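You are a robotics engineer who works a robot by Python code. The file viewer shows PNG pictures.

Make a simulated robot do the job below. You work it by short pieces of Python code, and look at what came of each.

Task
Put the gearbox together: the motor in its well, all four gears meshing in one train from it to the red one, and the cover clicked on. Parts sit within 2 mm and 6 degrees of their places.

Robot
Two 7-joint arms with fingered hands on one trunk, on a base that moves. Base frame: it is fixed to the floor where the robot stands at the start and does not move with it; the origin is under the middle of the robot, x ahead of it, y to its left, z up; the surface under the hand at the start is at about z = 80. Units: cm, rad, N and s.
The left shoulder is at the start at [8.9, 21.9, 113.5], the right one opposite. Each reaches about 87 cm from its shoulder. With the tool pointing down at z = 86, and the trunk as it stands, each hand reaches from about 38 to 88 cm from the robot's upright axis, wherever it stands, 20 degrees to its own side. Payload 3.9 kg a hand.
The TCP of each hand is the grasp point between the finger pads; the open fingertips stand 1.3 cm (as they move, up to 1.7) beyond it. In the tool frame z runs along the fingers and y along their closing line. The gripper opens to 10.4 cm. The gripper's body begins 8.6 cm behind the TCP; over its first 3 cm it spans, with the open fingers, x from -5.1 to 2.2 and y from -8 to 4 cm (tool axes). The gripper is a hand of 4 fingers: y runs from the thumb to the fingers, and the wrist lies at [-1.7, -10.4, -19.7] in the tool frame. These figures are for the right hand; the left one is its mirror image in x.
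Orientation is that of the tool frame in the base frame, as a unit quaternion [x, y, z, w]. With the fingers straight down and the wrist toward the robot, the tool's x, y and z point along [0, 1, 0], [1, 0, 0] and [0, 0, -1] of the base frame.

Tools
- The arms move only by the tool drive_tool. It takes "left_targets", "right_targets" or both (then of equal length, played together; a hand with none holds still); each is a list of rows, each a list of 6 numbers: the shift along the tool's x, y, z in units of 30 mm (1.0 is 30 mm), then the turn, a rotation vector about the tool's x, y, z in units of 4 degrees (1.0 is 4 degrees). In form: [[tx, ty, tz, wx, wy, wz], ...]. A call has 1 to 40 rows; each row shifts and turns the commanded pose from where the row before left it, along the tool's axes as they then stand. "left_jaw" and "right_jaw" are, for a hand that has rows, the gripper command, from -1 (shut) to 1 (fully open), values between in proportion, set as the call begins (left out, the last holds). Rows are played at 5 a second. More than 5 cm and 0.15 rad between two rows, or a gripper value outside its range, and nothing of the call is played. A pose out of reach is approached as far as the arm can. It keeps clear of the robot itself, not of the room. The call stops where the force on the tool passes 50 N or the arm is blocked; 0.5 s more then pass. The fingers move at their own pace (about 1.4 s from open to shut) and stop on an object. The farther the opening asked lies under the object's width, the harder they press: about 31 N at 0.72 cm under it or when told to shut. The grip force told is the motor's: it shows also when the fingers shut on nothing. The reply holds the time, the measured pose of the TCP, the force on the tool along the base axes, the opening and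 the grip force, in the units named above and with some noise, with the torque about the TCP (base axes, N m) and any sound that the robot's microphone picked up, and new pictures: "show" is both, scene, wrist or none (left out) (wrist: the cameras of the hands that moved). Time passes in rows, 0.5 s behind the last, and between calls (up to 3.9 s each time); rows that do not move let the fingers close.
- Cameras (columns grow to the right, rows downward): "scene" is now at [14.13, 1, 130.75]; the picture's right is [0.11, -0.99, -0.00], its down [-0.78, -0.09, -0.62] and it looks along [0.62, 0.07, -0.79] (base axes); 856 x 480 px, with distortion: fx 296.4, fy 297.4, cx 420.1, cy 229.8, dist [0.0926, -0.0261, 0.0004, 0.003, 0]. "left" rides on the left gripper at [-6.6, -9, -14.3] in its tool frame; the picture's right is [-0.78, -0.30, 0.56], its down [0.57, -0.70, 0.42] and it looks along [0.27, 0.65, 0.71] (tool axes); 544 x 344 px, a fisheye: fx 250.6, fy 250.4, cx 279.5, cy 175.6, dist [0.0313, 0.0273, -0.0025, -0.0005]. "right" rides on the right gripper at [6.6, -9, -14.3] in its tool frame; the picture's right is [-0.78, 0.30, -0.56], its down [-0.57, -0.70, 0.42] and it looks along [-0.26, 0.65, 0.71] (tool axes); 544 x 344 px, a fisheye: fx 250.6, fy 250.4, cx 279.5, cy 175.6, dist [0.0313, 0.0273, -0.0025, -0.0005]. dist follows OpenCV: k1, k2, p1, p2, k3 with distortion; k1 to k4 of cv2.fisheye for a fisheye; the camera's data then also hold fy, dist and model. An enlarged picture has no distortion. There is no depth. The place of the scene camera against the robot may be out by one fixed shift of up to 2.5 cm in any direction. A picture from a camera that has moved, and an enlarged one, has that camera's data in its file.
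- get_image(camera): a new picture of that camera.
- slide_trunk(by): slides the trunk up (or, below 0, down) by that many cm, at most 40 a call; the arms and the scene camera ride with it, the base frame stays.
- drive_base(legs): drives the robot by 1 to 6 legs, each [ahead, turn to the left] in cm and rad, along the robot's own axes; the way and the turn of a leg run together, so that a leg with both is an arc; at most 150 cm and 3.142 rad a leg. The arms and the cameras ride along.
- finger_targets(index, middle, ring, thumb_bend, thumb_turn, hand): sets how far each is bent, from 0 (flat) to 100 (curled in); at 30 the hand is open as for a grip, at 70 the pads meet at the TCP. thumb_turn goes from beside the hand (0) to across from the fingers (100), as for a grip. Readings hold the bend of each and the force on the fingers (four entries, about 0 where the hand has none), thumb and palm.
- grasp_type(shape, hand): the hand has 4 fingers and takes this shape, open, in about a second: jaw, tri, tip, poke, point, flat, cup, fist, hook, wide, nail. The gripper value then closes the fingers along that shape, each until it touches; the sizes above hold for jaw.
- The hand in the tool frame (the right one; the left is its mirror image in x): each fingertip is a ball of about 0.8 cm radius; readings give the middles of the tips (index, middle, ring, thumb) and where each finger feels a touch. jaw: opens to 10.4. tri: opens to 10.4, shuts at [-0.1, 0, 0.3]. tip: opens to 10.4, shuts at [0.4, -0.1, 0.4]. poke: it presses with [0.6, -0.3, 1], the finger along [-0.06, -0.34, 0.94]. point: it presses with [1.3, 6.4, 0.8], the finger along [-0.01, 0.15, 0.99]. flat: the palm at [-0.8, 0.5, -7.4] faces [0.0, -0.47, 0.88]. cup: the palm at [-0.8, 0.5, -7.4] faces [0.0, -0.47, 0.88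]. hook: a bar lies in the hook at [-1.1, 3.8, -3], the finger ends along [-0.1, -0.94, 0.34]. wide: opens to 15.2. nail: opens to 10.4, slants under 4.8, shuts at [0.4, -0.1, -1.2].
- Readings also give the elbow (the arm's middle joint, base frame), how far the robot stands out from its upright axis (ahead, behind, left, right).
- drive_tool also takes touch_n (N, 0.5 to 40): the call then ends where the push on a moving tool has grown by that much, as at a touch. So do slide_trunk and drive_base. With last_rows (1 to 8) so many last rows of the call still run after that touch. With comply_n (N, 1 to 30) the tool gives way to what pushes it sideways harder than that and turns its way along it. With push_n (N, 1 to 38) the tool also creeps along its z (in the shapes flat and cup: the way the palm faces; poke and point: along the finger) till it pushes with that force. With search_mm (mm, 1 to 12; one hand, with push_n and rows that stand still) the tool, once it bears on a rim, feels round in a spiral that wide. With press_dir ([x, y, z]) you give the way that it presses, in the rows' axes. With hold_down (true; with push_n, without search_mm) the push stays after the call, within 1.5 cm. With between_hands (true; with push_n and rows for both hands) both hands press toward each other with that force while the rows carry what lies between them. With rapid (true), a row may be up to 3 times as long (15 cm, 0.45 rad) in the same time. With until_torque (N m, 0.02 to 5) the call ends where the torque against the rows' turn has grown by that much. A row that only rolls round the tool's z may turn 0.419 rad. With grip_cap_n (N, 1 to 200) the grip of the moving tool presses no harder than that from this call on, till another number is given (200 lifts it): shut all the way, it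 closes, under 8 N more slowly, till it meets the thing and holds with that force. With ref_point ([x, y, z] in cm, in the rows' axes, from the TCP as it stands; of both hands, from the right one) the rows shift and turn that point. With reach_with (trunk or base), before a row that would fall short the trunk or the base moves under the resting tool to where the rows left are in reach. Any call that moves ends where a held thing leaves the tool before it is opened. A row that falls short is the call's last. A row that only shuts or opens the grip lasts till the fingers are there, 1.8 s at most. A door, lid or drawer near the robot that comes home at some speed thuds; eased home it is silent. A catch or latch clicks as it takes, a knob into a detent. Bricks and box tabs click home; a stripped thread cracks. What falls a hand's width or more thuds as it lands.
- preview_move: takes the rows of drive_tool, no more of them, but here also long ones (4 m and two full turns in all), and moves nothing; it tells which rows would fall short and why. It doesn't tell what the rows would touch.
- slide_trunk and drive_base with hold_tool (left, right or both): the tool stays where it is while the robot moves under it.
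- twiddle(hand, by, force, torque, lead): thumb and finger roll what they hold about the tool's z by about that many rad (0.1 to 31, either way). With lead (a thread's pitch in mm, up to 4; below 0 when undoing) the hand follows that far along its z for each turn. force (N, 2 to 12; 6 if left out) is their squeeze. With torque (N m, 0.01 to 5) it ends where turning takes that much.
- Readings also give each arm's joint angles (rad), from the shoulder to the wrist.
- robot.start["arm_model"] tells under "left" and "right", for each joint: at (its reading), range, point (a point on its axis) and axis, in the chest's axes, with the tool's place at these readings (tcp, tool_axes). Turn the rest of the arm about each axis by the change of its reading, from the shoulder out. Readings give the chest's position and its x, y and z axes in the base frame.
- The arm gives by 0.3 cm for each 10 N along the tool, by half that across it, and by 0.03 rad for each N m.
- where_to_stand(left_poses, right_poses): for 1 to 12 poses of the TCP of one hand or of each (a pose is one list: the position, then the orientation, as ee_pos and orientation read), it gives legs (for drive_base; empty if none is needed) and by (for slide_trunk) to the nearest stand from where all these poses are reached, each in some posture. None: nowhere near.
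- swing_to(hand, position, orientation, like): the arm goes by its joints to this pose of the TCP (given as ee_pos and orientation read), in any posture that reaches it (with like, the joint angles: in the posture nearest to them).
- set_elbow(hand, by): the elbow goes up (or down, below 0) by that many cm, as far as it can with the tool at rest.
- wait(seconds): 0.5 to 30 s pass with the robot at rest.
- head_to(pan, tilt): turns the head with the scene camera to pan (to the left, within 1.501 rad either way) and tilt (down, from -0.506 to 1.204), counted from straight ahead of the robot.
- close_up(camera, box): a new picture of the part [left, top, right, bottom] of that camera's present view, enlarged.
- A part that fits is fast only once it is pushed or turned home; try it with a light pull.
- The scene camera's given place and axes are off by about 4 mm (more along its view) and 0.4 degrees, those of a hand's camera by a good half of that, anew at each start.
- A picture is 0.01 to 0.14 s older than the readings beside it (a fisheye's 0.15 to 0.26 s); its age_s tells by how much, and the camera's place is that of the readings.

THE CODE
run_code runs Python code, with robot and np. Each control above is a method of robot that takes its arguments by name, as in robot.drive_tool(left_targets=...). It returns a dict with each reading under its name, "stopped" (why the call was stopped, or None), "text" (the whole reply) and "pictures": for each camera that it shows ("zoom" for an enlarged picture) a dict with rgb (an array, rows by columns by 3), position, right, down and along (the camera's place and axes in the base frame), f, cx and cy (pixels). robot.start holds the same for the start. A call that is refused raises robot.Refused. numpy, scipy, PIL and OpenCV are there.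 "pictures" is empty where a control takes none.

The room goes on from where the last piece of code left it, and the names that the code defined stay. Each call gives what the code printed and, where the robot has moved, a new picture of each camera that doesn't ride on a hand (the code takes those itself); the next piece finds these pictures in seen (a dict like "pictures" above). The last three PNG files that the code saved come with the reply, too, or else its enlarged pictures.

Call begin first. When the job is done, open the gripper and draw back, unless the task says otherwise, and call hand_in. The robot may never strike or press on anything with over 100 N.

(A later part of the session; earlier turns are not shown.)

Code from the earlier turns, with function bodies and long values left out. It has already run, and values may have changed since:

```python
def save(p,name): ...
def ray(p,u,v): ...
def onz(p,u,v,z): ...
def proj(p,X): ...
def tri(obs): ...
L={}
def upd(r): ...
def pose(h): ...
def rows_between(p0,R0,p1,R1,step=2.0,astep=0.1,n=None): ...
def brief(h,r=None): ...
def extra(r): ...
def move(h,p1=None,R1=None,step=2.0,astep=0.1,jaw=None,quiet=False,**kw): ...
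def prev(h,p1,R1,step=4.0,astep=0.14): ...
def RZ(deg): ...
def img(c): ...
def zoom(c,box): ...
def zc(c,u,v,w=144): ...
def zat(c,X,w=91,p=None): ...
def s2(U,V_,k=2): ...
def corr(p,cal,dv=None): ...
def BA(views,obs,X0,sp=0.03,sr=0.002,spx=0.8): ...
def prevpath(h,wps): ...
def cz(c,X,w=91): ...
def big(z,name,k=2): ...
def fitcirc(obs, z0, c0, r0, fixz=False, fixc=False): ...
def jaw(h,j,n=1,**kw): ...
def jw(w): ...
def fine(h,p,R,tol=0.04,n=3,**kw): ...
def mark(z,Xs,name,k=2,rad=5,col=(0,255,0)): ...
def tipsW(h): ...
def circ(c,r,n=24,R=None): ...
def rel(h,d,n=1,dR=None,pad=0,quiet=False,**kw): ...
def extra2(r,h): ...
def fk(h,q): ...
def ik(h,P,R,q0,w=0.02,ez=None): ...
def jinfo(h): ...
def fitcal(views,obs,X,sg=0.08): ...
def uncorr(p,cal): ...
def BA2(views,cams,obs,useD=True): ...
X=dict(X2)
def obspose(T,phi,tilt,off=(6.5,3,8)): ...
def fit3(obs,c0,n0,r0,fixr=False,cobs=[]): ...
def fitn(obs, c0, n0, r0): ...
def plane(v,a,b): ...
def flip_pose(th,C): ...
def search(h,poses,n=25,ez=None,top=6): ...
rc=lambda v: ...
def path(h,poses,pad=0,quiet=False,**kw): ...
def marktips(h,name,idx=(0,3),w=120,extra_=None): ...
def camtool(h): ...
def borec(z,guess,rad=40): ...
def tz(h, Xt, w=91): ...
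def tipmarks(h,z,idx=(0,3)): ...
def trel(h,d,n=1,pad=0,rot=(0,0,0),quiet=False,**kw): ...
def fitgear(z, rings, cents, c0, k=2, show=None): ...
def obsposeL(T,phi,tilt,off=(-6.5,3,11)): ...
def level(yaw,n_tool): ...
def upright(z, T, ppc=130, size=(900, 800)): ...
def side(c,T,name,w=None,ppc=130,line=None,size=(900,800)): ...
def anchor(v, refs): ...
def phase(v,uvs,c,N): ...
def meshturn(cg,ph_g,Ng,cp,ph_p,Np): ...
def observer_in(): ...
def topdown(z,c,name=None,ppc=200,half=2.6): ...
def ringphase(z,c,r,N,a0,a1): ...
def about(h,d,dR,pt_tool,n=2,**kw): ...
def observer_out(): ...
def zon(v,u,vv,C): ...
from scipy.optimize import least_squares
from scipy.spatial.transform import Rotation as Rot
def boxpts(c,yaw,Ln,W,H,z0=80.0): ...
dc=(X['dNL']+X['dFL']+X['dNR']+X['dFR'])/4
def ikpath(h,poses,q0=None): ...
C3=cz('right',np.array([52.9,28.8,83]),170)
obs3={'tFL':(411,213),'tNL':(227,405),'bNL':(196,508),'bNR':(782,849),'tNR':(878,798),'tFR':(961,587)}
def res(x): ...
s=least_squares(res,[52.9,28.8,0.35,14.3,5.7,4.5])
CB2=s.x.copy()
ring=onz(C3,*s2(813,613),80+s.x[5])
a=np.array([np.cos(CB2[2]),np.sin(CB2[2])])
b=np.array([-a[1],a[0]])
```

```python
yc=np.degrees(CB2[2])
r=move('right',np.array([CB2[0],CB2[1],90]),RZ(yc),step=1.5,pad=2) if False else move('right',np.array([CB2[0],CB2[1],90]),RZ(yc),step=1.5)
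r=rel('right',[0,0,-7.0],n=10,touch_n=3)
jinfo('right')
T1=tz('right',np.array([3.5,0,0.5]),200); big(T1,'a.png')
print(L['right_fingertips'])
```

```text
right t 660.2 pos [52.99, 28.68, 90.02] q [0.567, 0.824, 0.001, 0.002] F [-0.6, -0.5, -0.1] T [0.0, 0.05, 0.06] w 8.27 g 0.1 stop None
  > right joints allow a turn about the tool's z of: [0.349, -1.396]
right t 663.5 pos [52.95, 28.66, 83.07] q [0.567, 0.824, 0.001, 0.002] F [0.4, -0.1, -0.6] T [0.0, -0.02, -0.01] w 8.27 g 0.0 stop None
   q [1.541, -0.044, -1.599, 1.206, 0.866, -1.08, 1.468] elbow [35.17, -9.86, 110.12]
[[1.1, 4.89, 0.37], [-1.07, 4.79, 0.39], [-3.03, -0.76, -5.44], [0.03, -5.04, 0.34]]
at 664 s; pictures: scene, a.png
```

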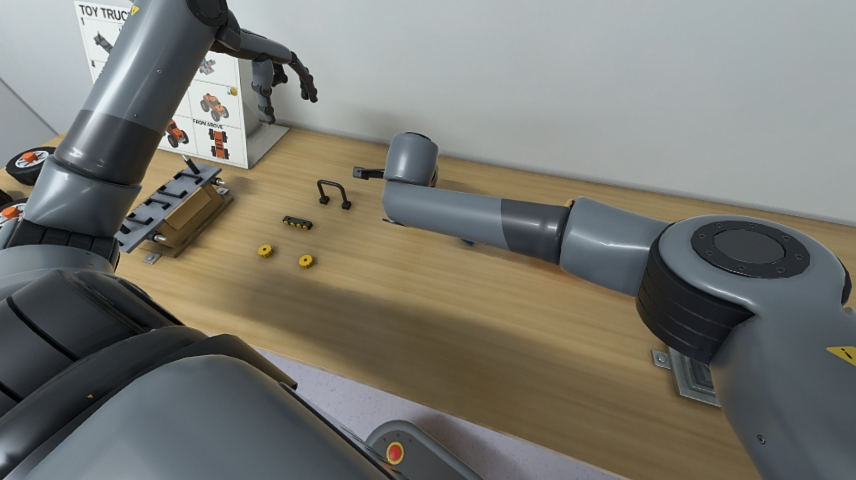

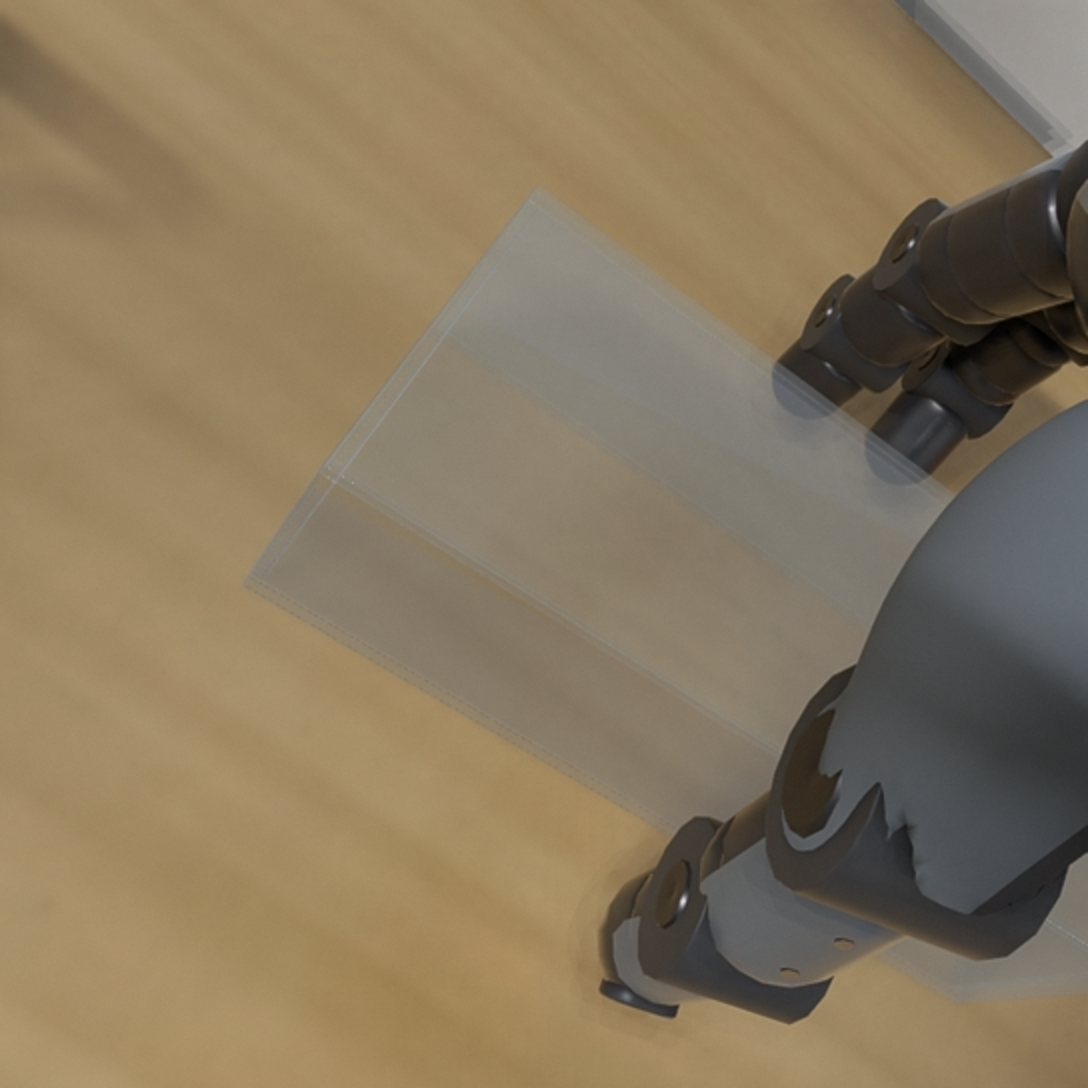

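```python
r=jaw('right',-1,n=8,grip_cap_n=7)
brief('right'); print(L['right_finger forces'],L['right_fingertips'],L.get('right_touch'))
r=jaw('right',-1,n=4,grip_cap_n=12)
brief('right'); print(L['right_finger forces'],L['right_fingertips'],L.get('right_touch'))
r=rel('right',[0,0,3],n=6,pad=2)
print(L['right_finger forces'],L['right_fingertips'])
T2=tz('right',np.array([1.0,-1.5,1.0]),215); big(T2,'a.png')
```

```text
right t 666.3 pos [52.96, 28.65, 83.11] q [0.567, 0.824, 0.001, 0.002] F [-0.1, -0.7, -0.7] T [-0.01, 0.0, -0.01] w 5.11 g 7.5 stop None
[3.5, 3.4, 0.1, 0.0, 6.9, 0.0] [[0.99, 3.21, 0.37], [-1.08, 3.19, 0.33], [-3.02, -0.53, -6.25], [0.03, -3.73, 0.37]] [[1.06, 2.59, 0.39], [-1.13, 2.58, 0.43], None, [0.08, -3.15, 0.3]]
right t 667.2 pos [52.97, 28.64, 83.1] q [0.567, 0.824, 0.001, 0.002] F [-0.4, 0.0, -0.9] T [0.0, 0.0, 0.01] w 4.99 g 12.1 stop None
[6.0, 6.4, 0.1, 0.0, 12.3, 0.0] [[0.97, 3.12, 0.42], [-1.07, 3.1, 0.43], [-3.0, -0.37, -6.47], [0.03, -3.73, 0.37]] [[1.01, 2.55, 0.42], [-1.08, 2.6, 0.39], None, [-0.02, -3.1, 0.31]]
right t 668.9 pos [53.04, 28.71, 86.1] q [0.567, 0.824, 0.002, 0.002] F [-0.4, -0.1, -1.0] T [-0.01, 0.0, -0.03] w 4.99 g 12.1 stop None
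  > right_mean force: [-0.33, -0.15, -0.64]
  > right_touch: [[1.0, 2.62, 0.44], [-1.07, 2.57, 0.45], -, [0.01, -3.18, 0.29]]
[6.0, 6.3, 0.0, 0.1, 12.4, 0.0] [[0.97, 3.12, 0.42], [-1.07, 3.1, 0.43], [-3.0, -0.37, -6.47], [0.03, -3.73, 0.37]]
at 669 s; pictures: scene, a.png
```

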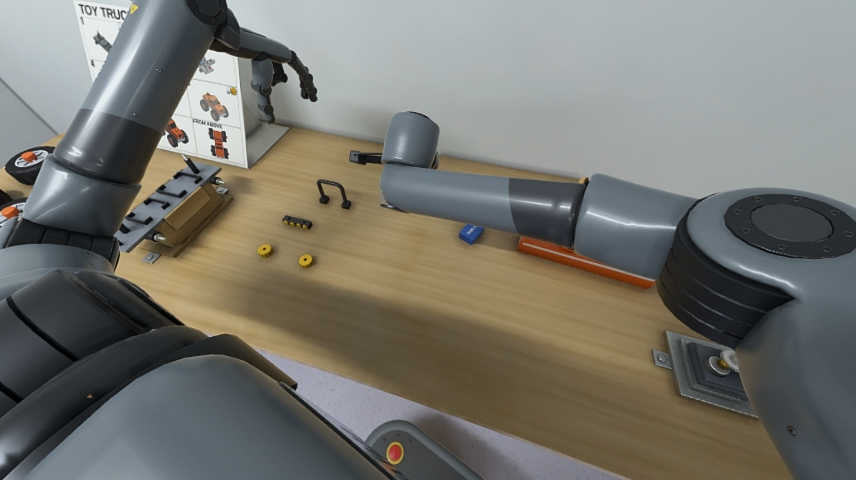

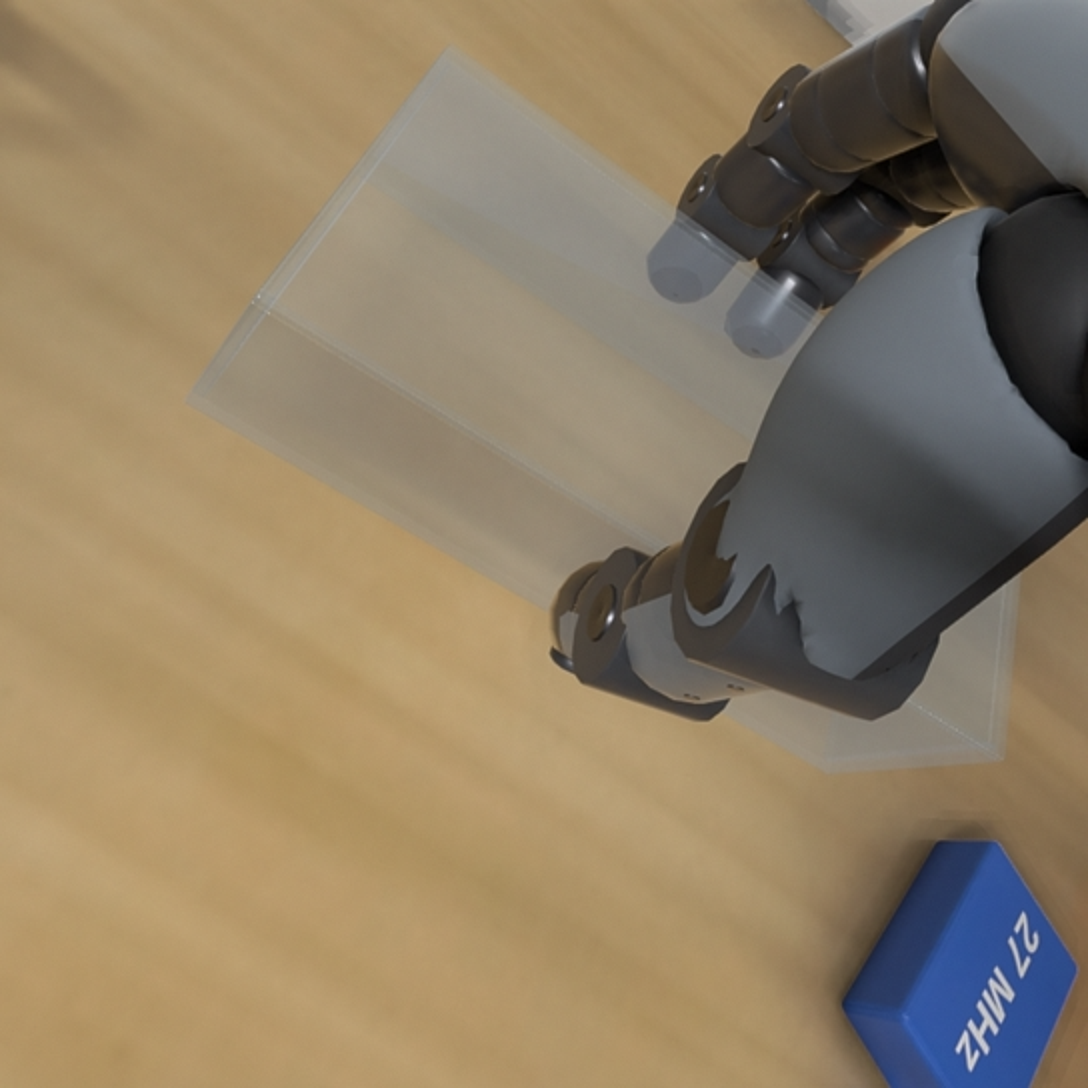

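```python
CL,CW,CH=14.2,5.7,4.54
def covtool(x,Ln=CL,W=CW,H=CH):
    # x: bottom centre in tool frame (3), rotvec (3).  Tool x = left, y = far, z = down
    R=Rot.from_rotvec(x[3:6]).as_matrix()
    D={}
    for nf,sa in (('N',-1),('F',1)):
        for lr,sb in (('L',1),('R',-1)):
            for tb,h in (('b',0),('t',H)):
                D[tb+nf+lr]=np.array(x[:3])+R@np.array([sb*Ln/2,sa*W/2,-h])
    D['ring']=np.array(x[:3])+R@np.array([-4.15,0,-H])
    return D
obsT={'tFL':(450,45),'tNL':(253,299),'bNL':(186,403),'bNR':(828,773),'tNR':(1004,760)}
def res(x):
    D=covtool(x)
    return np.concatenate([proj(T2,D[k]).ravel()-np.array(s2(*uv)) for k,uv in obsT.items()])
s=least_squares(res,[0,-0.3,3.05,0,0,0]); print(s.x[:3],np.degrees(s.x[3:]),np.round(s.fun,1))
CTL=s.x.copy()
obsT1={'tFL':(538,186),'tNL':(325,465),'bNL':(243,583),'bNR':(957,1003)}
def res(x):
    D=covtool(x)
    return np.concatenate([proj(T1,D[k]).ravel()-np.array(s2(*uv)) for k,uv in obsT1.items()])
s=least_squares(res,[0,-0.3,3.05,0,0,0]); print('on table, before grip',s.x[:3],np.degrees(s.x[3:]),np.round(s.fun,1))
r=rel('right',[0,0,10],n=8)
r=move('right',np.array([50,5,97]),RZ(19),step=1.6)
jinfo('right')
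r=move('right',np.array([49.2,-22,97]),RZ(15.2),step=1.6)
jinfo('right')
r=robot.head_to(pan=-0.5,tilt=0.9); upd(r)
```

```text
[ 0.038 -0.374  3.083] [ 0.736 -0.163 -0.004] [-0.6  0.2  0.6  0.  -0.4 -0.4  0.5 -0.3 -0.2  0.4]
on table, before grip [0.051 0.021 3.052] [0.521 0.192 0.034] [ 0.2  0.1 -0.1 -0.1 -0.1  0.1  0.  -0.1]
right t 670.9 pos [52.94, 28.84, 96.16] q [0.567, 0.824, 0.002, 0.002] F [-0.2, -0.2, -1.2] T [-0.03, 0.01, 0.0] w 5.02 g 12.7 stop None
  > right_touch: [[0.99, 2.59, 0.37], [-1.12, 2.53, 0.39], -, [-0.04, -3.19, 0.3]]
right t 675.2 pos [50.09, 4.98, 97.04] q [0.58, 0.814, 0.0, 0.0] F [0.4, -0.7, -0.4] T [-0.02, 0.03, -0.02] w 4.97 g 12.1 stop None
  > right_touch: [[1.05, 2.58, 0.42], [-1.11, 2.64, 0.32], -, [0.02, -3.16, 0.28]]
  > right joints allow a turn about the tool's z of: [2.094, -4.014]
   q [1.525, 0.883, -1.377, 2.21, 0.979, -1.295, 1.436] elbow [34.71, -34.78, 117.61]
right t 679.6 pos [49.23, -22.07, 97.17] q [0.608, 0.794, -0.003, -0.003] F [0.1, -0.5, -0.4] T [0.03, 0.06, 0.0] w 4.97 g 12.3 stop None
  > right_touch: [[0.94, 2.53, 0.42], [-1.04, 2.64, 0.33], -, [-0.06, -3.28, 0.28]]
  > right joints allow a turn about the tool's z of: [0.0, -3.84]
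   q [1.258, 1.813, -1.278, 2.499, 1.194, -0.88, 0.944] elbow [13.49, -49.51, 121.68]
at 681 s; pictures: scene
```

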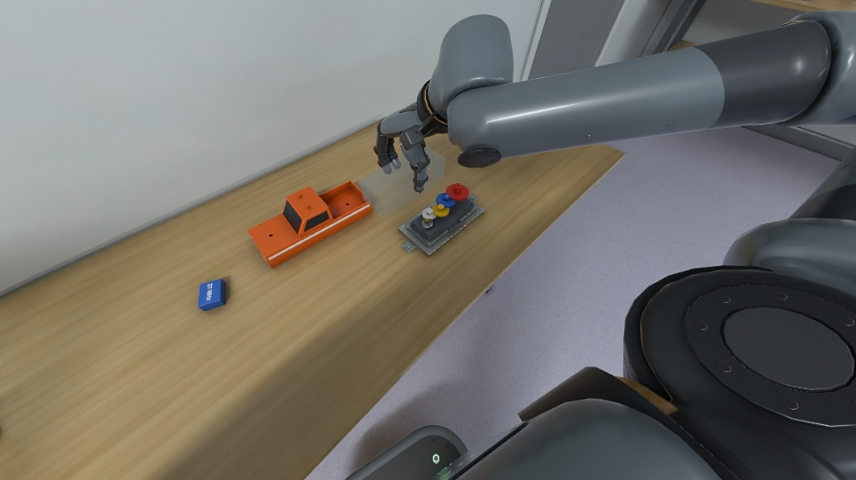

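```python
r=robot.set_elbow(hand='right',by=-16); upd(r); jinfo('right'); brief('right')
ikpath('right',[((49.1,-30.75,95),RZ(15.2)),((49.1,-30.75,92),RZ(15.2)),((49.1,-30.75,88),RZ(15.2)),((49.1,-30.75,85.6),RZ(15.2))])
```

```text
q [0.325, 1.342, -0.199, 2.443, 1.086, -1.323, 0.763] elbow [15.26, -50.01, 106.46]
right t 683.5 pos [49.24, -22.08, 97.15] q [0.608, 0.794, 0.002, -0.001] F [0.4, -0.1, 0.5] T [-0.01, -0.02, -0.01] w 5.0 g 11.9 stop None
[ 49.1 -30.8  95. ] (array([-0.022,  1.261,  0.14 ,  2.353,  1.142, -1.287,  0.462]), np.float64(2.5902483778119683e-05), np.float64(0.16013819108866123), array([  9.527, -49.958, 103.402]))
[ 49.1 -30.8  92. ] (array([-0.064,  1.234,  0.082,  2.348,  1.064, -1.23 ,  0.454]), np.float64(4.046078848976816e-06), np.float64(0.16505897095400268), array([  8.739, -49.691, 102.415]))
[ 49.1 -30.8  88. ] (array([-0.103,  1.195, -0.004,  2.326,  0.959, -1.156,  0.444]), np.float64(5.4047025888041305e-06), np.float64(0.187078343468428), array([  7.883, -49.23 , 101.077]))
[ 49.1 -30.8  85.6] (array([-0.119,  1.17 , -0.057,  2.305,  0.898, -1.113,  0.437]), np.float64(3.1699159115647005e-06), np.float64(0.20859150785106184), array([  7.47 , -48.891, 100.243]))
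at 683 s; pictures: scene
```

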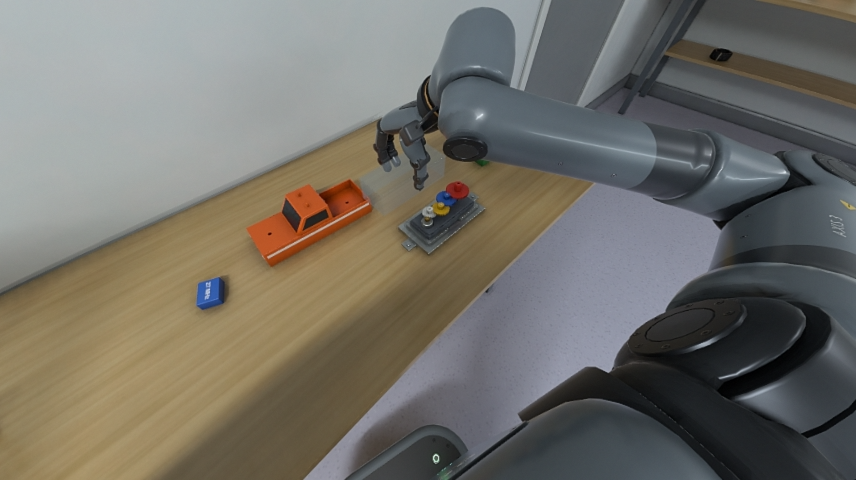

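```python
r=move('right',np.array([49.2,-30.76,93.5]),RZ(15.2),step=1.2)
jinfo('right')
r=move('left',np.array([48,48,100]),RZ(0),step=2.5)
observer_in()
jinfo('left'); print(L['left_shape'])
T3=tz('right',np.array([2.0,-1.5,6.0]),180); big(T3,'a.png')
z=zat('left',np.array([48,-28,87]),200); big(z,'b.png')
```

```text
right t 685.4 pos [49.21, -30.74, 93.42] q [0.607, 0.795, -0.002, 0.001] F [-0.1, -0.2, 0.0] T [-0.01, 0.0, -0.02] w 5.0 g 12.4 stop None
  > right_touch: [[1.0, 2.58, 0.41], [-1.08, 2.61, 0.45], -, [0.07, -3.16, 0.27]]
  > right joints allow a turn about the tool's z of: [2.269, -3.665]
   q [-0.063, 1.339, 0.098, 2.349, 1.133, -1.185, 0.492] elbow [8.98, -50.73, 105.61]
left t 686.5 pos [47.85, 47.93, 99.88] q [0.707, 0.707, 0.002, 0.0] F [0.0, 0.7, -0.6] T [-0.01, 0.01, 0.0] w 8.28 g 0.2 stop None
  > right_touch: [[1.02, 2.54, 0.45], [-1.18, 2.66, 0.42], -, [0.05, -3.12, 0.28]]
  > left joints allow a turn about the tool's z of: [1.92, -1.745]
left t 697.9 pos [48.92, -14.9, 90.61] q [0.868, 0.218, 0.104, 0.433] F [-0.2, -0.6, -0.4] T [-0.02, 0.03, -0.04] w 0.0 g 0.0 stop None
  > right_touch: [[0.97, 2.57, 0.39], [-1.06, 2.58, 0.45], -, [0.05, -3.23, 0.34]]
  > left joints allow a turn about the tool's z of: [5.236, -1.571]
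   q [0.468, 0.562, -1.009, 1.84, -0.635, -0.033, 1.33] elbow [22.29, 34.42, 90.2]
   q [0.468, 0.562, -1.009, 1.84, -0.635, -0.033, 1.33] elbow [22.29, 34.42, 90.2]
fist
at 698 s; pictures: scene, a.png, b.png
```

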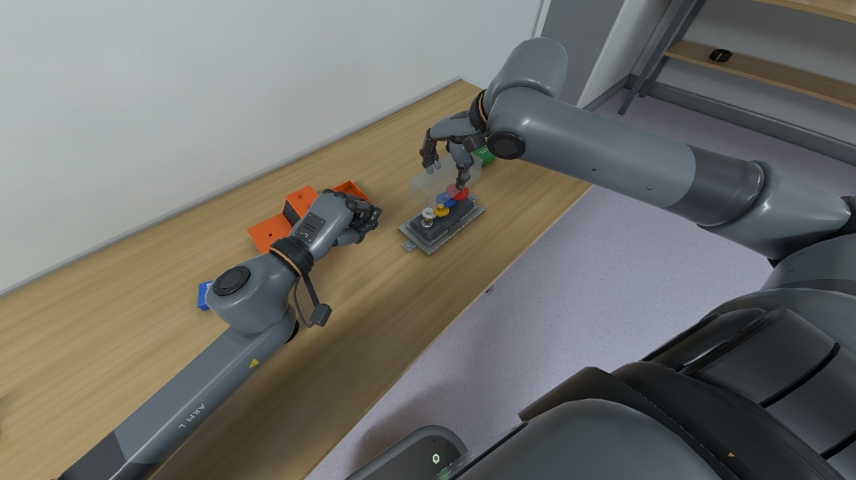

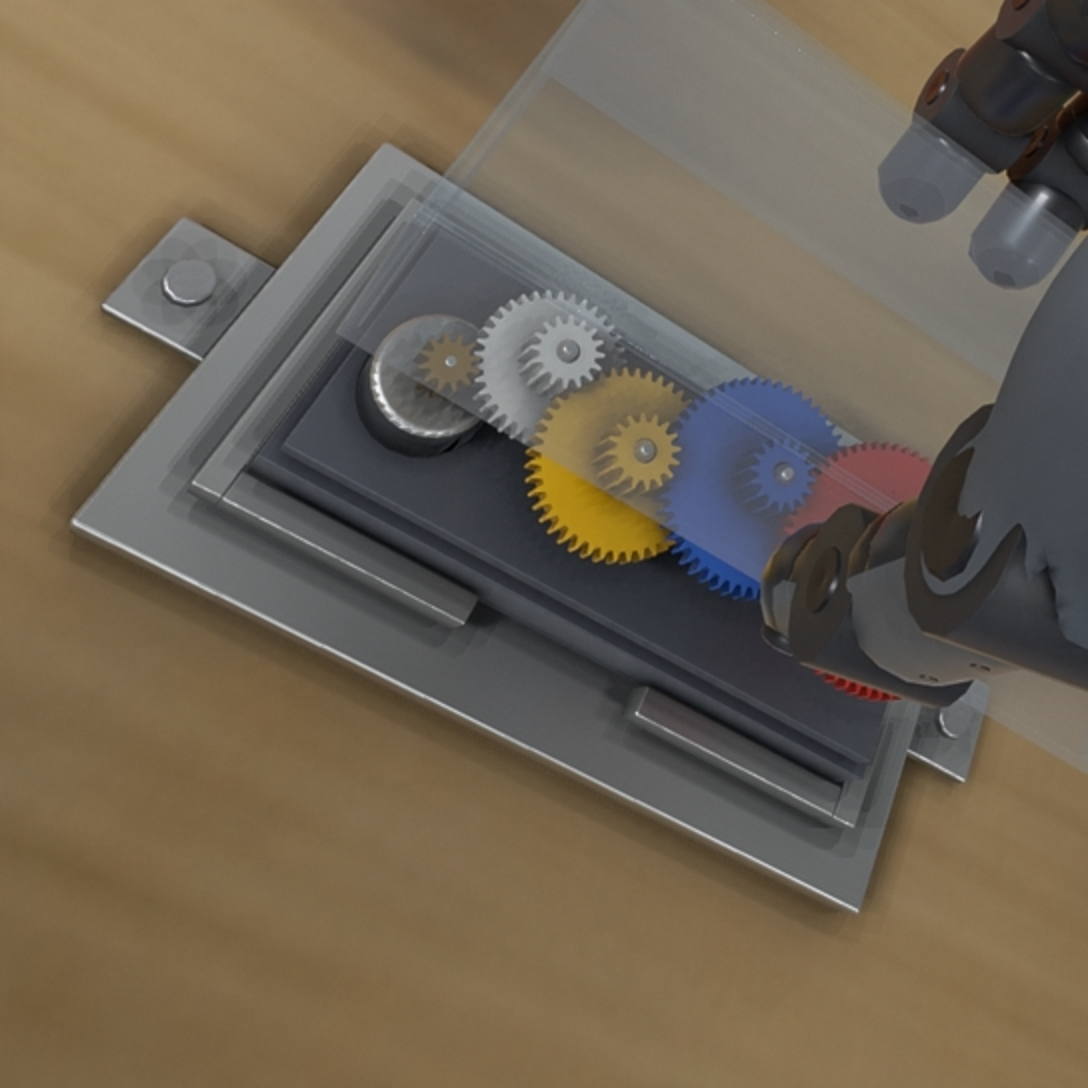

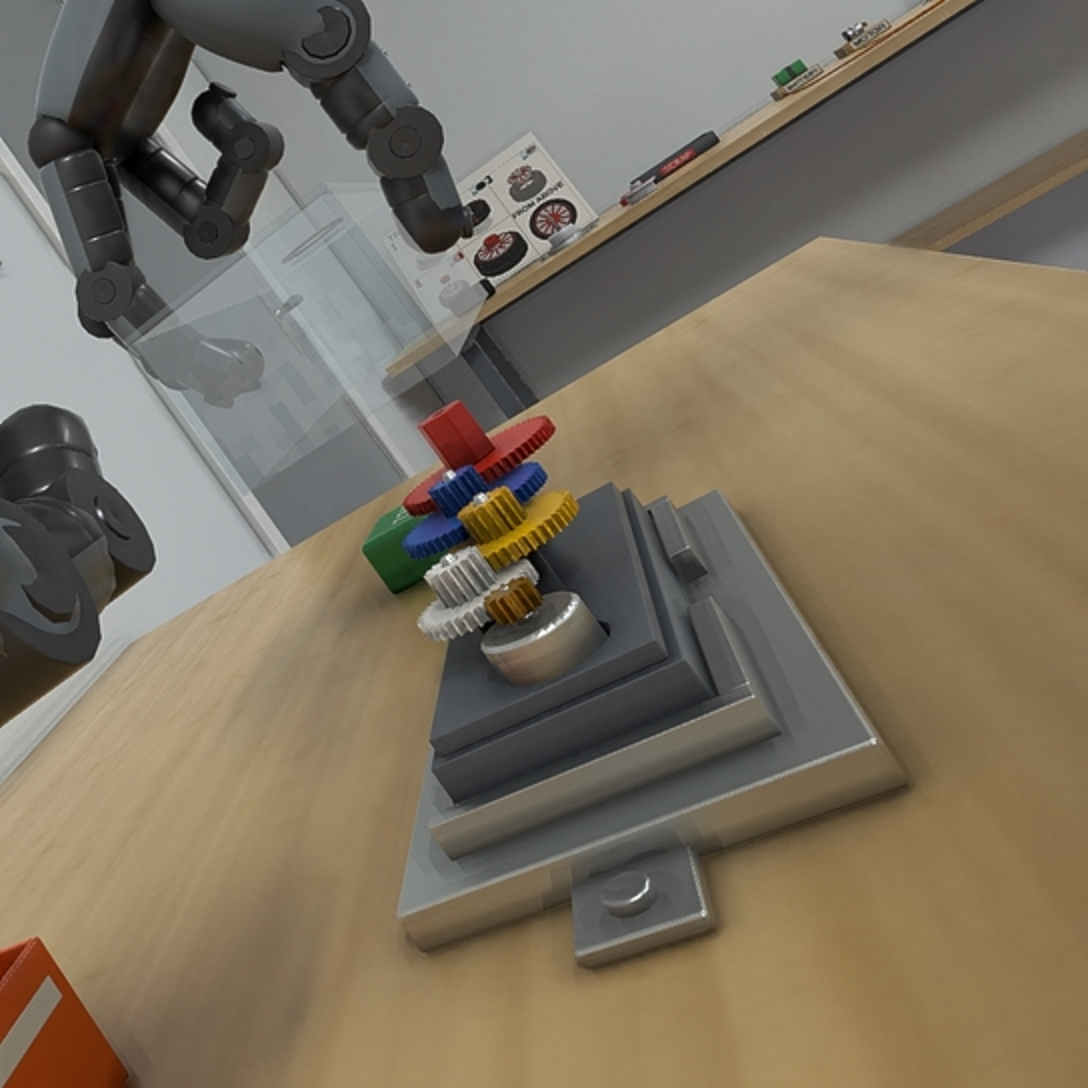

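```python
def pnpT(view,pts,fixrot=True,h='right'):
    # returns tool pose (P,R) in the base frame from known points seen in a tool-frame view
    P0,R0=pose(h)
    R0=np.array(R0.as_matrix() if hasattr(R0,'as_matrix') else R0)
    def f(x):
        R=Rot.from_rotvec(x[3:]).as_matrix()@R0
        e=[proj(view,R.T@(Xw-(P0+x[:3]))).ravel()-np.array(uv) for Xw,uv in pts]
        pr=x[3:]/np.array([0.003,0.003,0.02])*0.5
        return np.concatenate(e+[pr])
    s=least_squares(f,np.zeros(6))
    return P0+s.x[:3],Rot.from_rotvec(s.x[3:]).as_matrix()@R0,s
aD=np.array([np.cos(np.radians(15.2)),np.sin(np.radians(15.2)),0]); bD=np.array([-aD[1],aD[0],0])
def report(P,R,ct):
    D=covtool(ct)
    for k in ['bNL','bFL','bNR','bFR','ring']:
        W=P+R@D[k]
        print(k,'across %.2f along %.2f z %.2f'%(np.dot(W-dc,aD),np.dot(W-dc,bD),W[2]))
pts=[(X['shaft'],s2(450,361)),(X['p1'],s2(568,351)),(X['p2'],s2(645,450)),(X['p3'],s2(785,473)),(X['dNL'],s2(281,446)),(X['dNR'],s2(868,763))]
P,R,s=pnpT(T3,pts); print(P,np.degrees(s.x[3:]),np.round(s.fun,1))
report(P,R,CTL)
for k in ['dNL','dFL','dNR','dFR','p4']:
    print(k,'across %.2f along %.2f z %.2f'%(np.dot(X[k]-dc,aD),np.dot(X[k]-dc,bD),X[k][2]))
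```

```text
[ 49.22  -30.744  93.249] [ 0.093 -0.117 -0.262] [ 0.   0.2 -0.4 -0.8 -0.1  0.3  0.2  1.   0.1 -0.3  0.1 -0.5  0.3 -0.3 -0.1]
bNL across -2.81 along 7.10 z 90.14
bFL across 2.89 along 7.07 z 90.07
bNR across -2.87 along -7.10 z 90.26
bFR across 2.83 along -7.13 z 90.19
ring across 0.05 along -4.12 z 94.74
dNL across -2.61 along 6.84 z 83.15
dFL across 2.61 along 6.85 z 83.15
dNR across -2.62 along -6.81 z 83.16
dFR across 2.62 along -6.88 z 83.07
p4 across -0.02 along -4.15 z 87.35
at 698 s; pictures: none, as the robot has not moved
```

```python
r=rel('right',[0,0,-3.0],n=12,touch_n=1.5)
robot.wait(seconds=0.5)
T4=tz('right',np.array([1.5,-2.0,4.5]),190); big(T4,'a.png')
V4=side('left',np.array([47.8,-27,86.6]),'b.png',ppc=80,size=(1000,1000))
```

```text
right t 700.8 pos [49.15, -30.77, 90.28] q [0.607, 0.794, -0.003, 0.002] F [-0.8, 0.0, -0.8] T [0.0, 0.0, -0.02] w 5.03 g 11.8 stop None
  > right_touch: [[0.97, 2.6, 0.39], [-1.1, 2.63, 0.41], -, [0.02, -3.24, 0.33]]
at 701 s; pictures: scene, a.png, b.png
```

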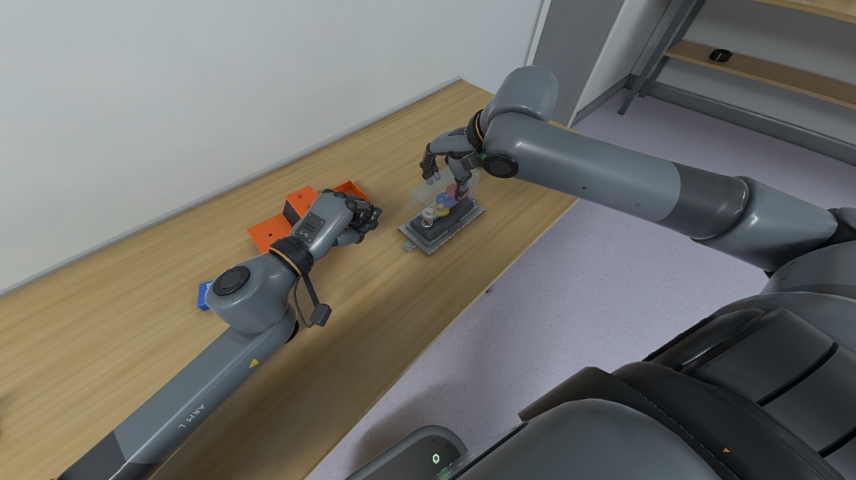

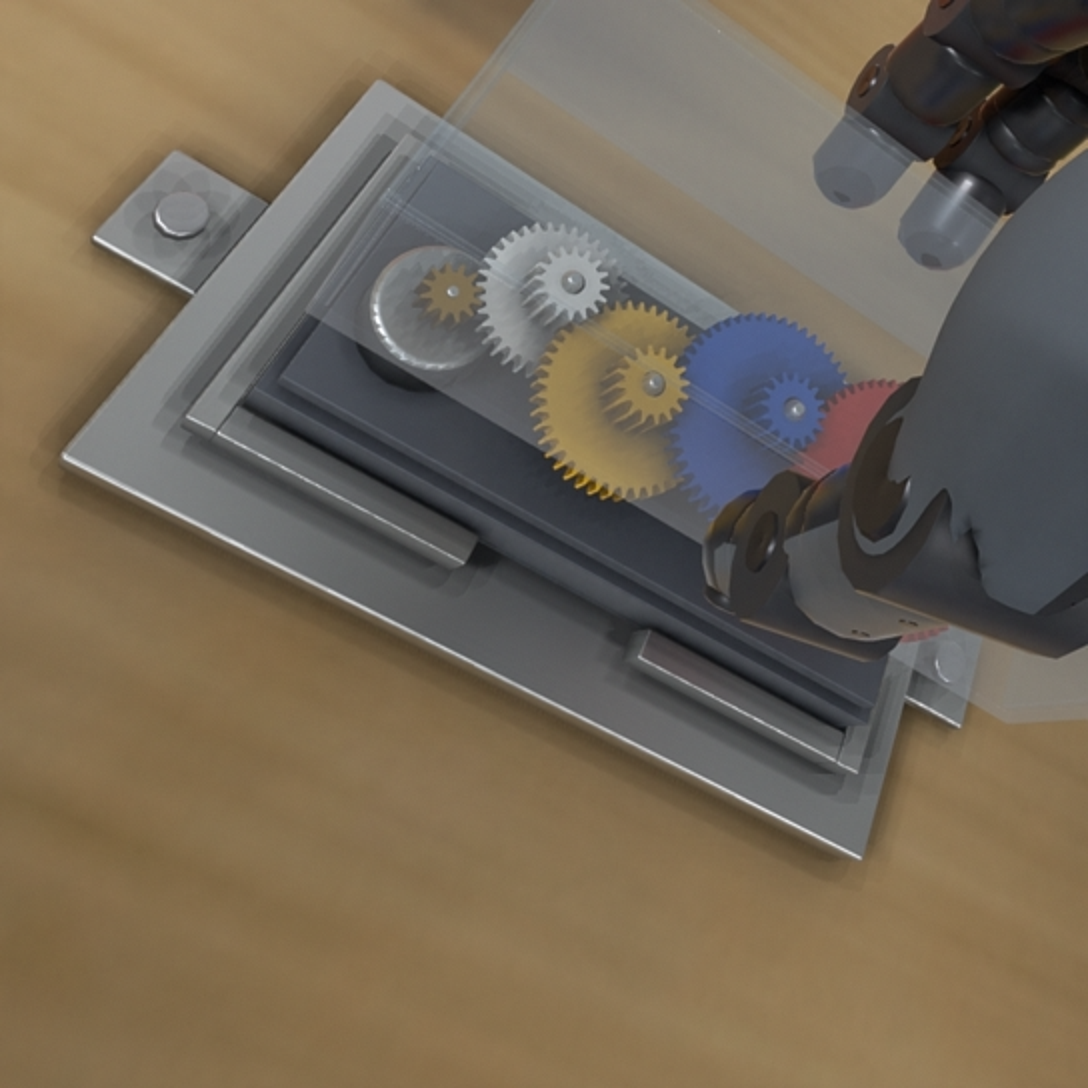

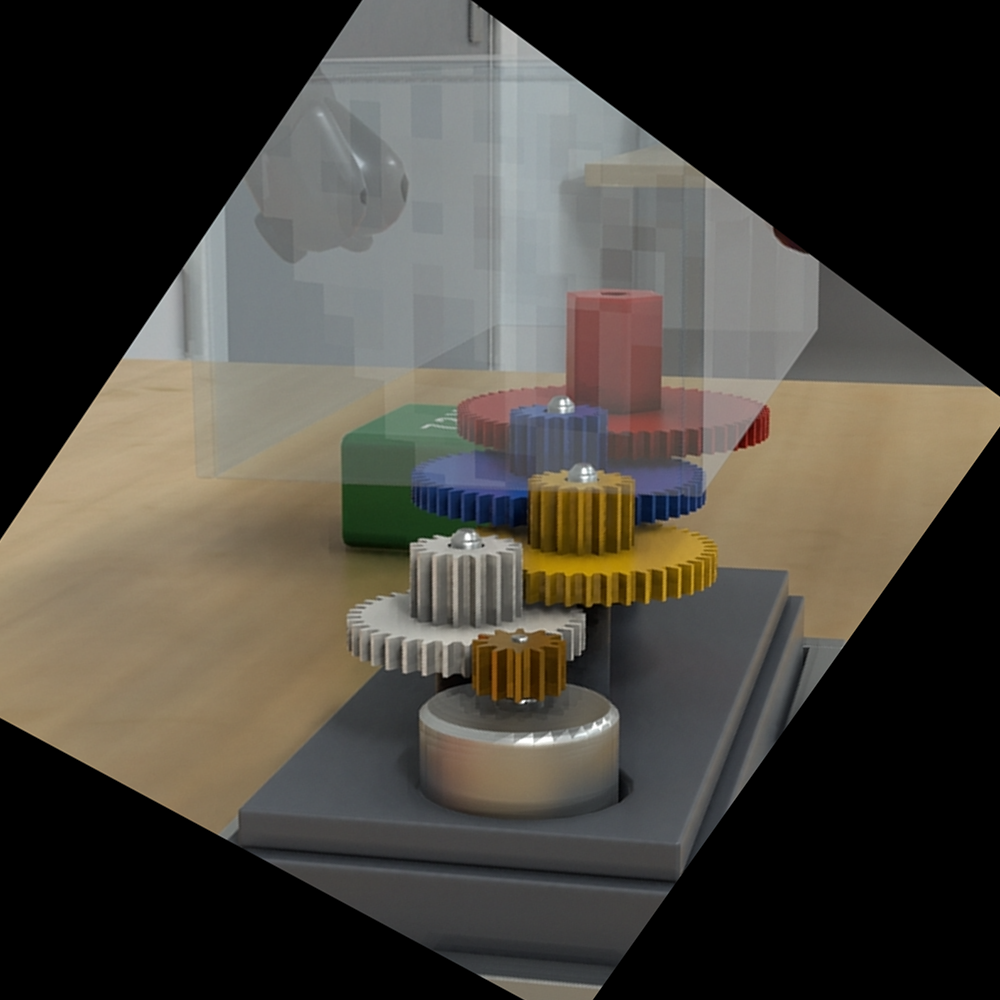

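```python
pts=[(X['shaft'],s2(453,291)),(X['p1'],s2(573,282)),(X['p2'],s2(654,382)),(X['p3'],s2(795,407)),(X['dNL'],s2(275,381)),(X['dNR'],s2(871,710))]
P,R,s=pnpT(T4,pts); print(P,np.degrees(s.x[3:]),np.round(s.fun,1))
report(P,R,CTL)
D=covtool(CTL)
print('in-hand check',[np.round(proj(T4,D[k]).ravel()*2+0.5,0) for k in ['bNL','tNL','bNR']])
def pnpV(v,pts):
    o=np.array(v['position'])
    def mk(x):
        Q=Rot.from_rotvec(x[3:]).as_matrix()
        w=dict(v); w['position']=o+x[:3]
        for k in ('right','down','along'): w[k]=Q@np.array(v[k])
        return w
    def f(x):
        w=mk(x)
        return np.concatenate([(proj(w,Xw).ravel()-np.array(uv))/1.5 for Xw,uv in pts]+[x[:3]/0.15,x[3:]/0.005])
    s=least_squares(f,np.zeros(6))
    print('pnpV',np.round(s.x[:3],2),np.round(np.degrees(s.x[3:]),2),np.round(s.fun[:-6]*1.5,1))
    return mk(s.x)
V4a=pnpV(V4,[(X['p1'],(466,543)),(X['p2'],(582,477)),(X['p3'],(561,408)),(X['dFL'],(240,811)),(X['dNL'],(681,845)),(X['dNR'],(787,571))])
def onalong(v,u,w,al):
    o=np.array(v['position']); d=np.array(v['along'])+np.array(v['right'])*(u-v['cx'])/v['f']+np.array(v['down'])*(w-v['cy'])/v['f']
    t=(al-np.dot(o-dc,bD))/np.dot(d,bD); W=o+t*d
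    return np.round([np.dot(W-dc,aD),np.dot(W-dc,bD),W[2]],2)
for k,uv,al in [('bFL',(196,477),7.1),('bNL',(704,487),7.1),('bNR',(818,331),-7.1),('bFL inner',(214,477),7.1),('bNL inner',(686,487),7.1),('dFL',(240,811),6.85),('dNL',(681,845),6.85),('dNR',(787,571),-6.85),('deck foot NL',(680,880),6.85),('ledge NR',(804,598),-7.1),('hub',(615,294),-4.15)]:
    print(k,onalong(V4a,*uv,al))
```

```text
[ 49.229 -30.82   90.29 ] [ 0.028 -0.396 -0.3  ] [-0.8  0.4 -0.7 -0.8 -0.4  1.   0.4  1.8  0.7 -1.4  1.  -1.   0.1 -1.2 -0.1]
bNL across -2.80 along 7.02 z 87.15
bFL across 2.89 along 6.99 z 87.10
bNR across -2.88 along -7.18 z 87.31
bFR across 2.82 along -7.21 z 87.26
ring across 0.03 along -4.19 z 91.79
in-hand check [array([307., 317.]), array([383., 203.]), array([1013.,  723.])]
pnpV [ 0.06  0.2  -0.04] [ 0.16 -0.07 -0.12] [ 0.7 -2.2  0.5 -2.1 -0.2 -0.4  1.2  2.4 -2.4  0.7  0.2  1.7]
bFL [ 2.95  7.1  87.25]
bNL [-2.87  7.1  87.37]
bNR [-3.02 -7.1  87.33]
bFL inner [ 2.74  7.1  87.26]
bNL inner [-2.67  7.1  87.36]
dFL [ 2.62  6.85 83.18]
dNL [-2.64  6.85 83.17]
dNR [-2.61 -6.85 83.18]
deck foot NL [-2.63  6.85 82.74]
ledge NR [-2.9  -7.1  82.65]
hub [-0.   -4.15 88.21]
at 701 s; pictures: none, as the robot has not moved
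```

```python
dR=np.radians(0.5)*np.array([0,0,1])+np.radians(-0.8)*bD+np.radians(0.2)*aD
r=about('right',0.02*aD+0.07*bD,dR,CTL[:3],n=3)
r=rel('right',[0,0,-2.6],n=20,touch_n=1.2)
robot.wait(seconds=0.5)
T5=tz('right',np.array([1.0,-2.0,3.0]),215); big(T5,'a.png')
V5=side('left',np.array([47.8,-27,85.8]),'b.png',w=170,ppc=100,size=(1100,1100))
```

```text
right t 702.4 pos [49.22, -30.82, 90.37] q [0.604, 0.797, 0.002, 0.005] F [-0.9, -1.1, -0.7] T [-0.04, 0.03, 0.0] w 4.98 g 12.3 stop None
  > right_touch: [[0.99, 2.58, 0.34], [-1.1, 2.61, 0.35], -, [-0.01, -3.21, 0.28]]
right t 706.9 pos [49.11, -30.79, 87.7] q [0.604, 0.797, 0.002, 0.005] F [0.0, -0.5, -0.5] T [-0.02, -0.02, -0.05] w 5.01 g 11.6 stop None
  > right_touch: [[0.93, 2.6, 0.38], [-1.09, 2.54, 0.38], -, [0.03, -3.16, 0.28]]
at 707 s; pictures: scene, a.png, b.png
```

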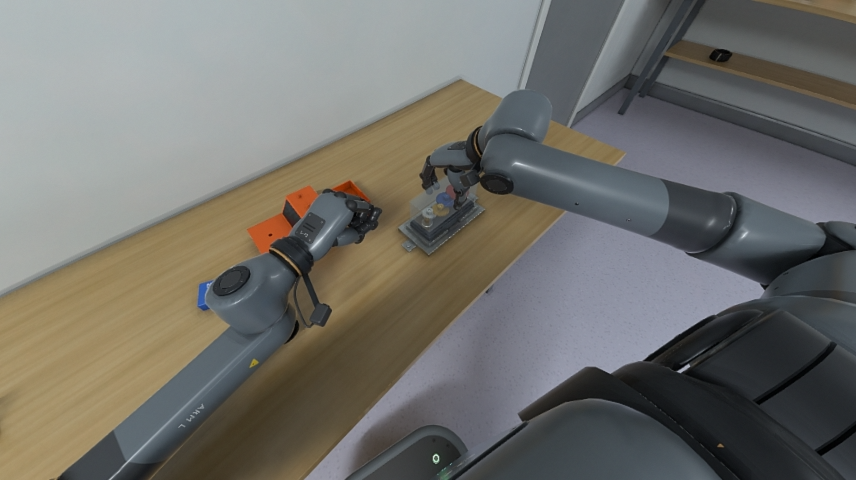

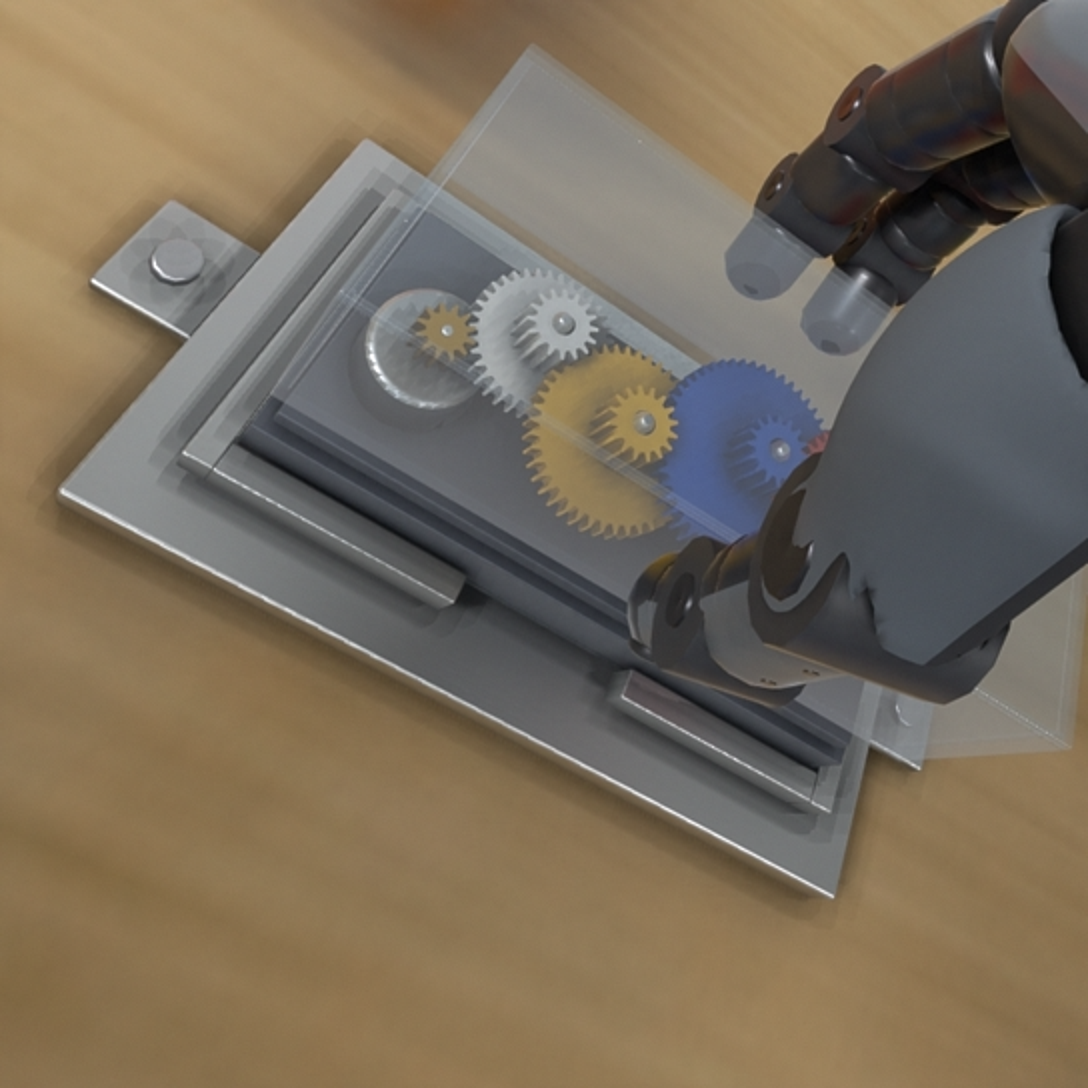

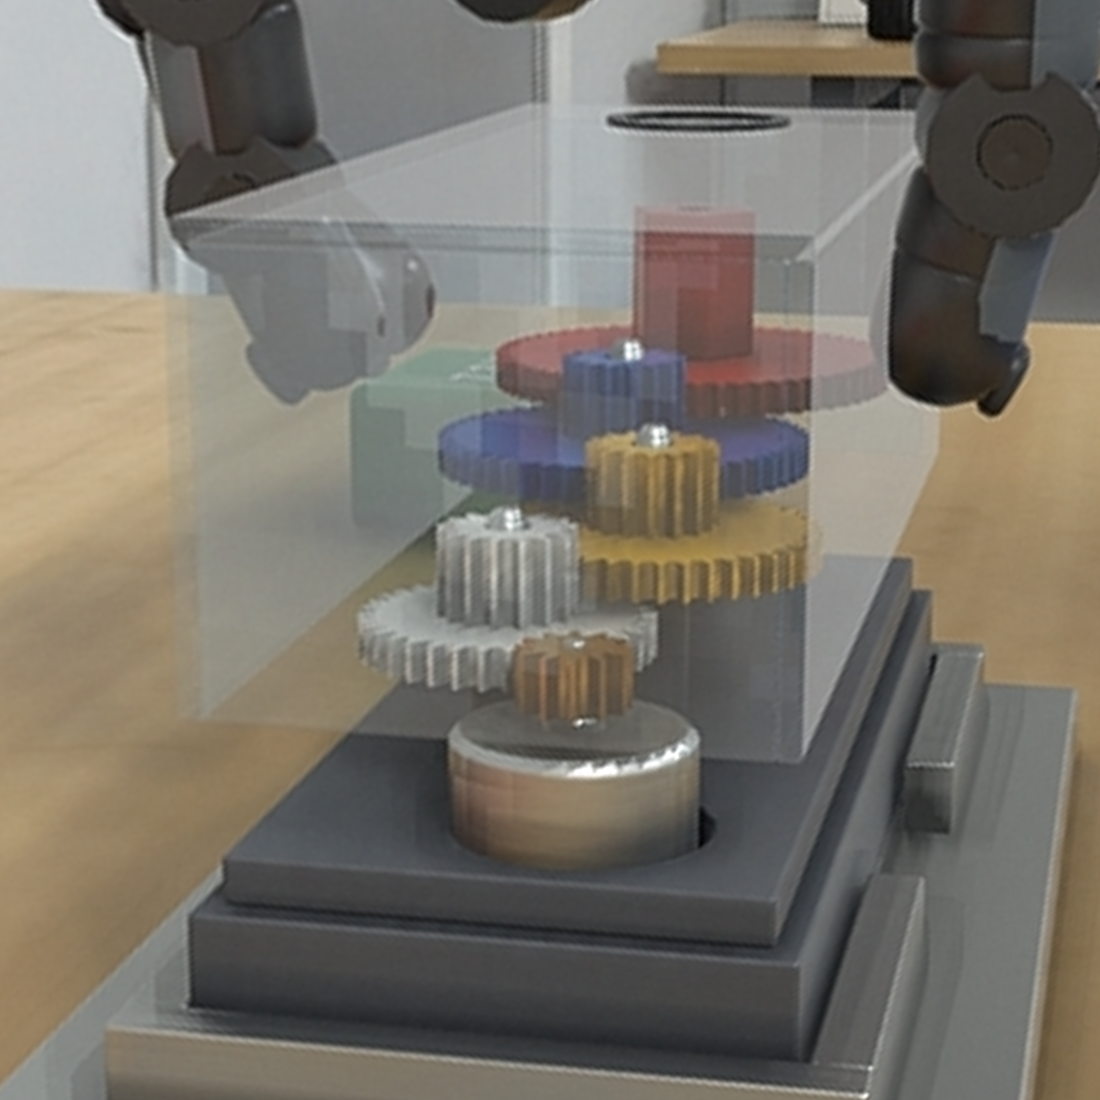

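```python
pts=[(X['shaft'],s2(447,330)),(X['p1'],s2(563,323)),(X['p2'],s2(645,422)),(X['p3'],s2(781,450)),(X['dNL'],s2(272,414)),(X['dNR'],s2(843,750))]
P,R,s=pnpT(T5,pts); print(P,np.degrees(s.x[3:]),np.round(s.fun,1))
report(P,R,CTL)
D=covtool(CTL)
print('in-hand check',[np.round(proj(T5,D[k]).ravel()*2+0.5,0) for k in ['tFL','bNL','tNL','bNR','tNR']])
V5a=pnpV(V5,[(X['p1'],(509,523)),(X['p2'],(654,439)),(X['p3'],(629,353)),(X['dFL'],(224,859)),(X['dNL'],(777,904)),(X['dNR'],(911,559))])
for k,uv,al in [('bFL',(177,716),7.1),('bNL',(803,763),7.1),('tFL',(162,213),7.1),('tNL',(814,235),7.1),('bNR',(937,462),-7.1),('ledge FL',(190,914),7.1),('ledge NL',(800,965),7.1),('ledge NR',(931,592),-7.1),('dFL',(224,859),6.85),('dNL',(777,904),6.85),('hub',(695,208),-4.15),('ring l',(606,119),-4.15),('ring r',(791,121),-4.15)]:
    print(k,onalong(V5a,*uv,al))
```

```text
[ 49.22  -30.776  87.685] [-0.189 -0.254 -0.022] [-0.5  0.1 -0.1 -0.7 -0.7  0.5 -0.4  1.3  0.6 -0.7  1.2 -0.5 -0.5 -0.7 -0. ]
bNL across -2.87 along 7.02 z 84.51
bFL across 2.83 along 7.06 z 84.51
bNR across -2.76 along -7.18 z 84.69
bFR across 2.94 along -7.14 z 84.69
ring across 0.07 along -4.15 z 89.19
in-hand check [array([530.,  47.]), array([271., 397.]), array([339., 296.]), array([904., 761.]), array([1075.,  749.])]
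pnpV [ 0.11  0.17 -0.02] [ 0.17  0.13 -0.12] [ 0.2 -2.6  1.3 -1.3 -1.1 -0.7  1.7  2.9 -2.6  0.   0.6  1.9]
bFL [ 2.96  7.1  84.64]
bNL [-2.87  7.1  84.59]
tFL [ 2.95  7.1  89.3 ]
tNL [-2.87  7.1  89.26]
bNR [-2.9 -7.1 84.5]
ledge FL [ 2.89  7.1  82.7 ]
ledge NL [-2.89  7.1  82.69]
ledge NR [-2.88 -7.1  82.66]
dFL [ 2.63  6.85 83.18]
dNL [-2.64  6.85 83.16]
hub [ 0.02 -4.15 88.22]
ring l [ 1.17 -4.15 89.31]
ring r [-1.18 -4.15 89.33]
at 707 s; pictures: none, as the robot has not moved
```

```python
T6=tz('right',np.array([6.8,-2.6,4.0]),91); big(T6,'a.png')
T7=tz('right',np.array([-6.5,-3.1,4.0]),91); big(T7,'b.png')
z=zat('scene',np.array([48.3,-29.6,85]),110); big(z,'c.png')
```

```text
at 707 s; pictures: a.png, b.png, c.png
```

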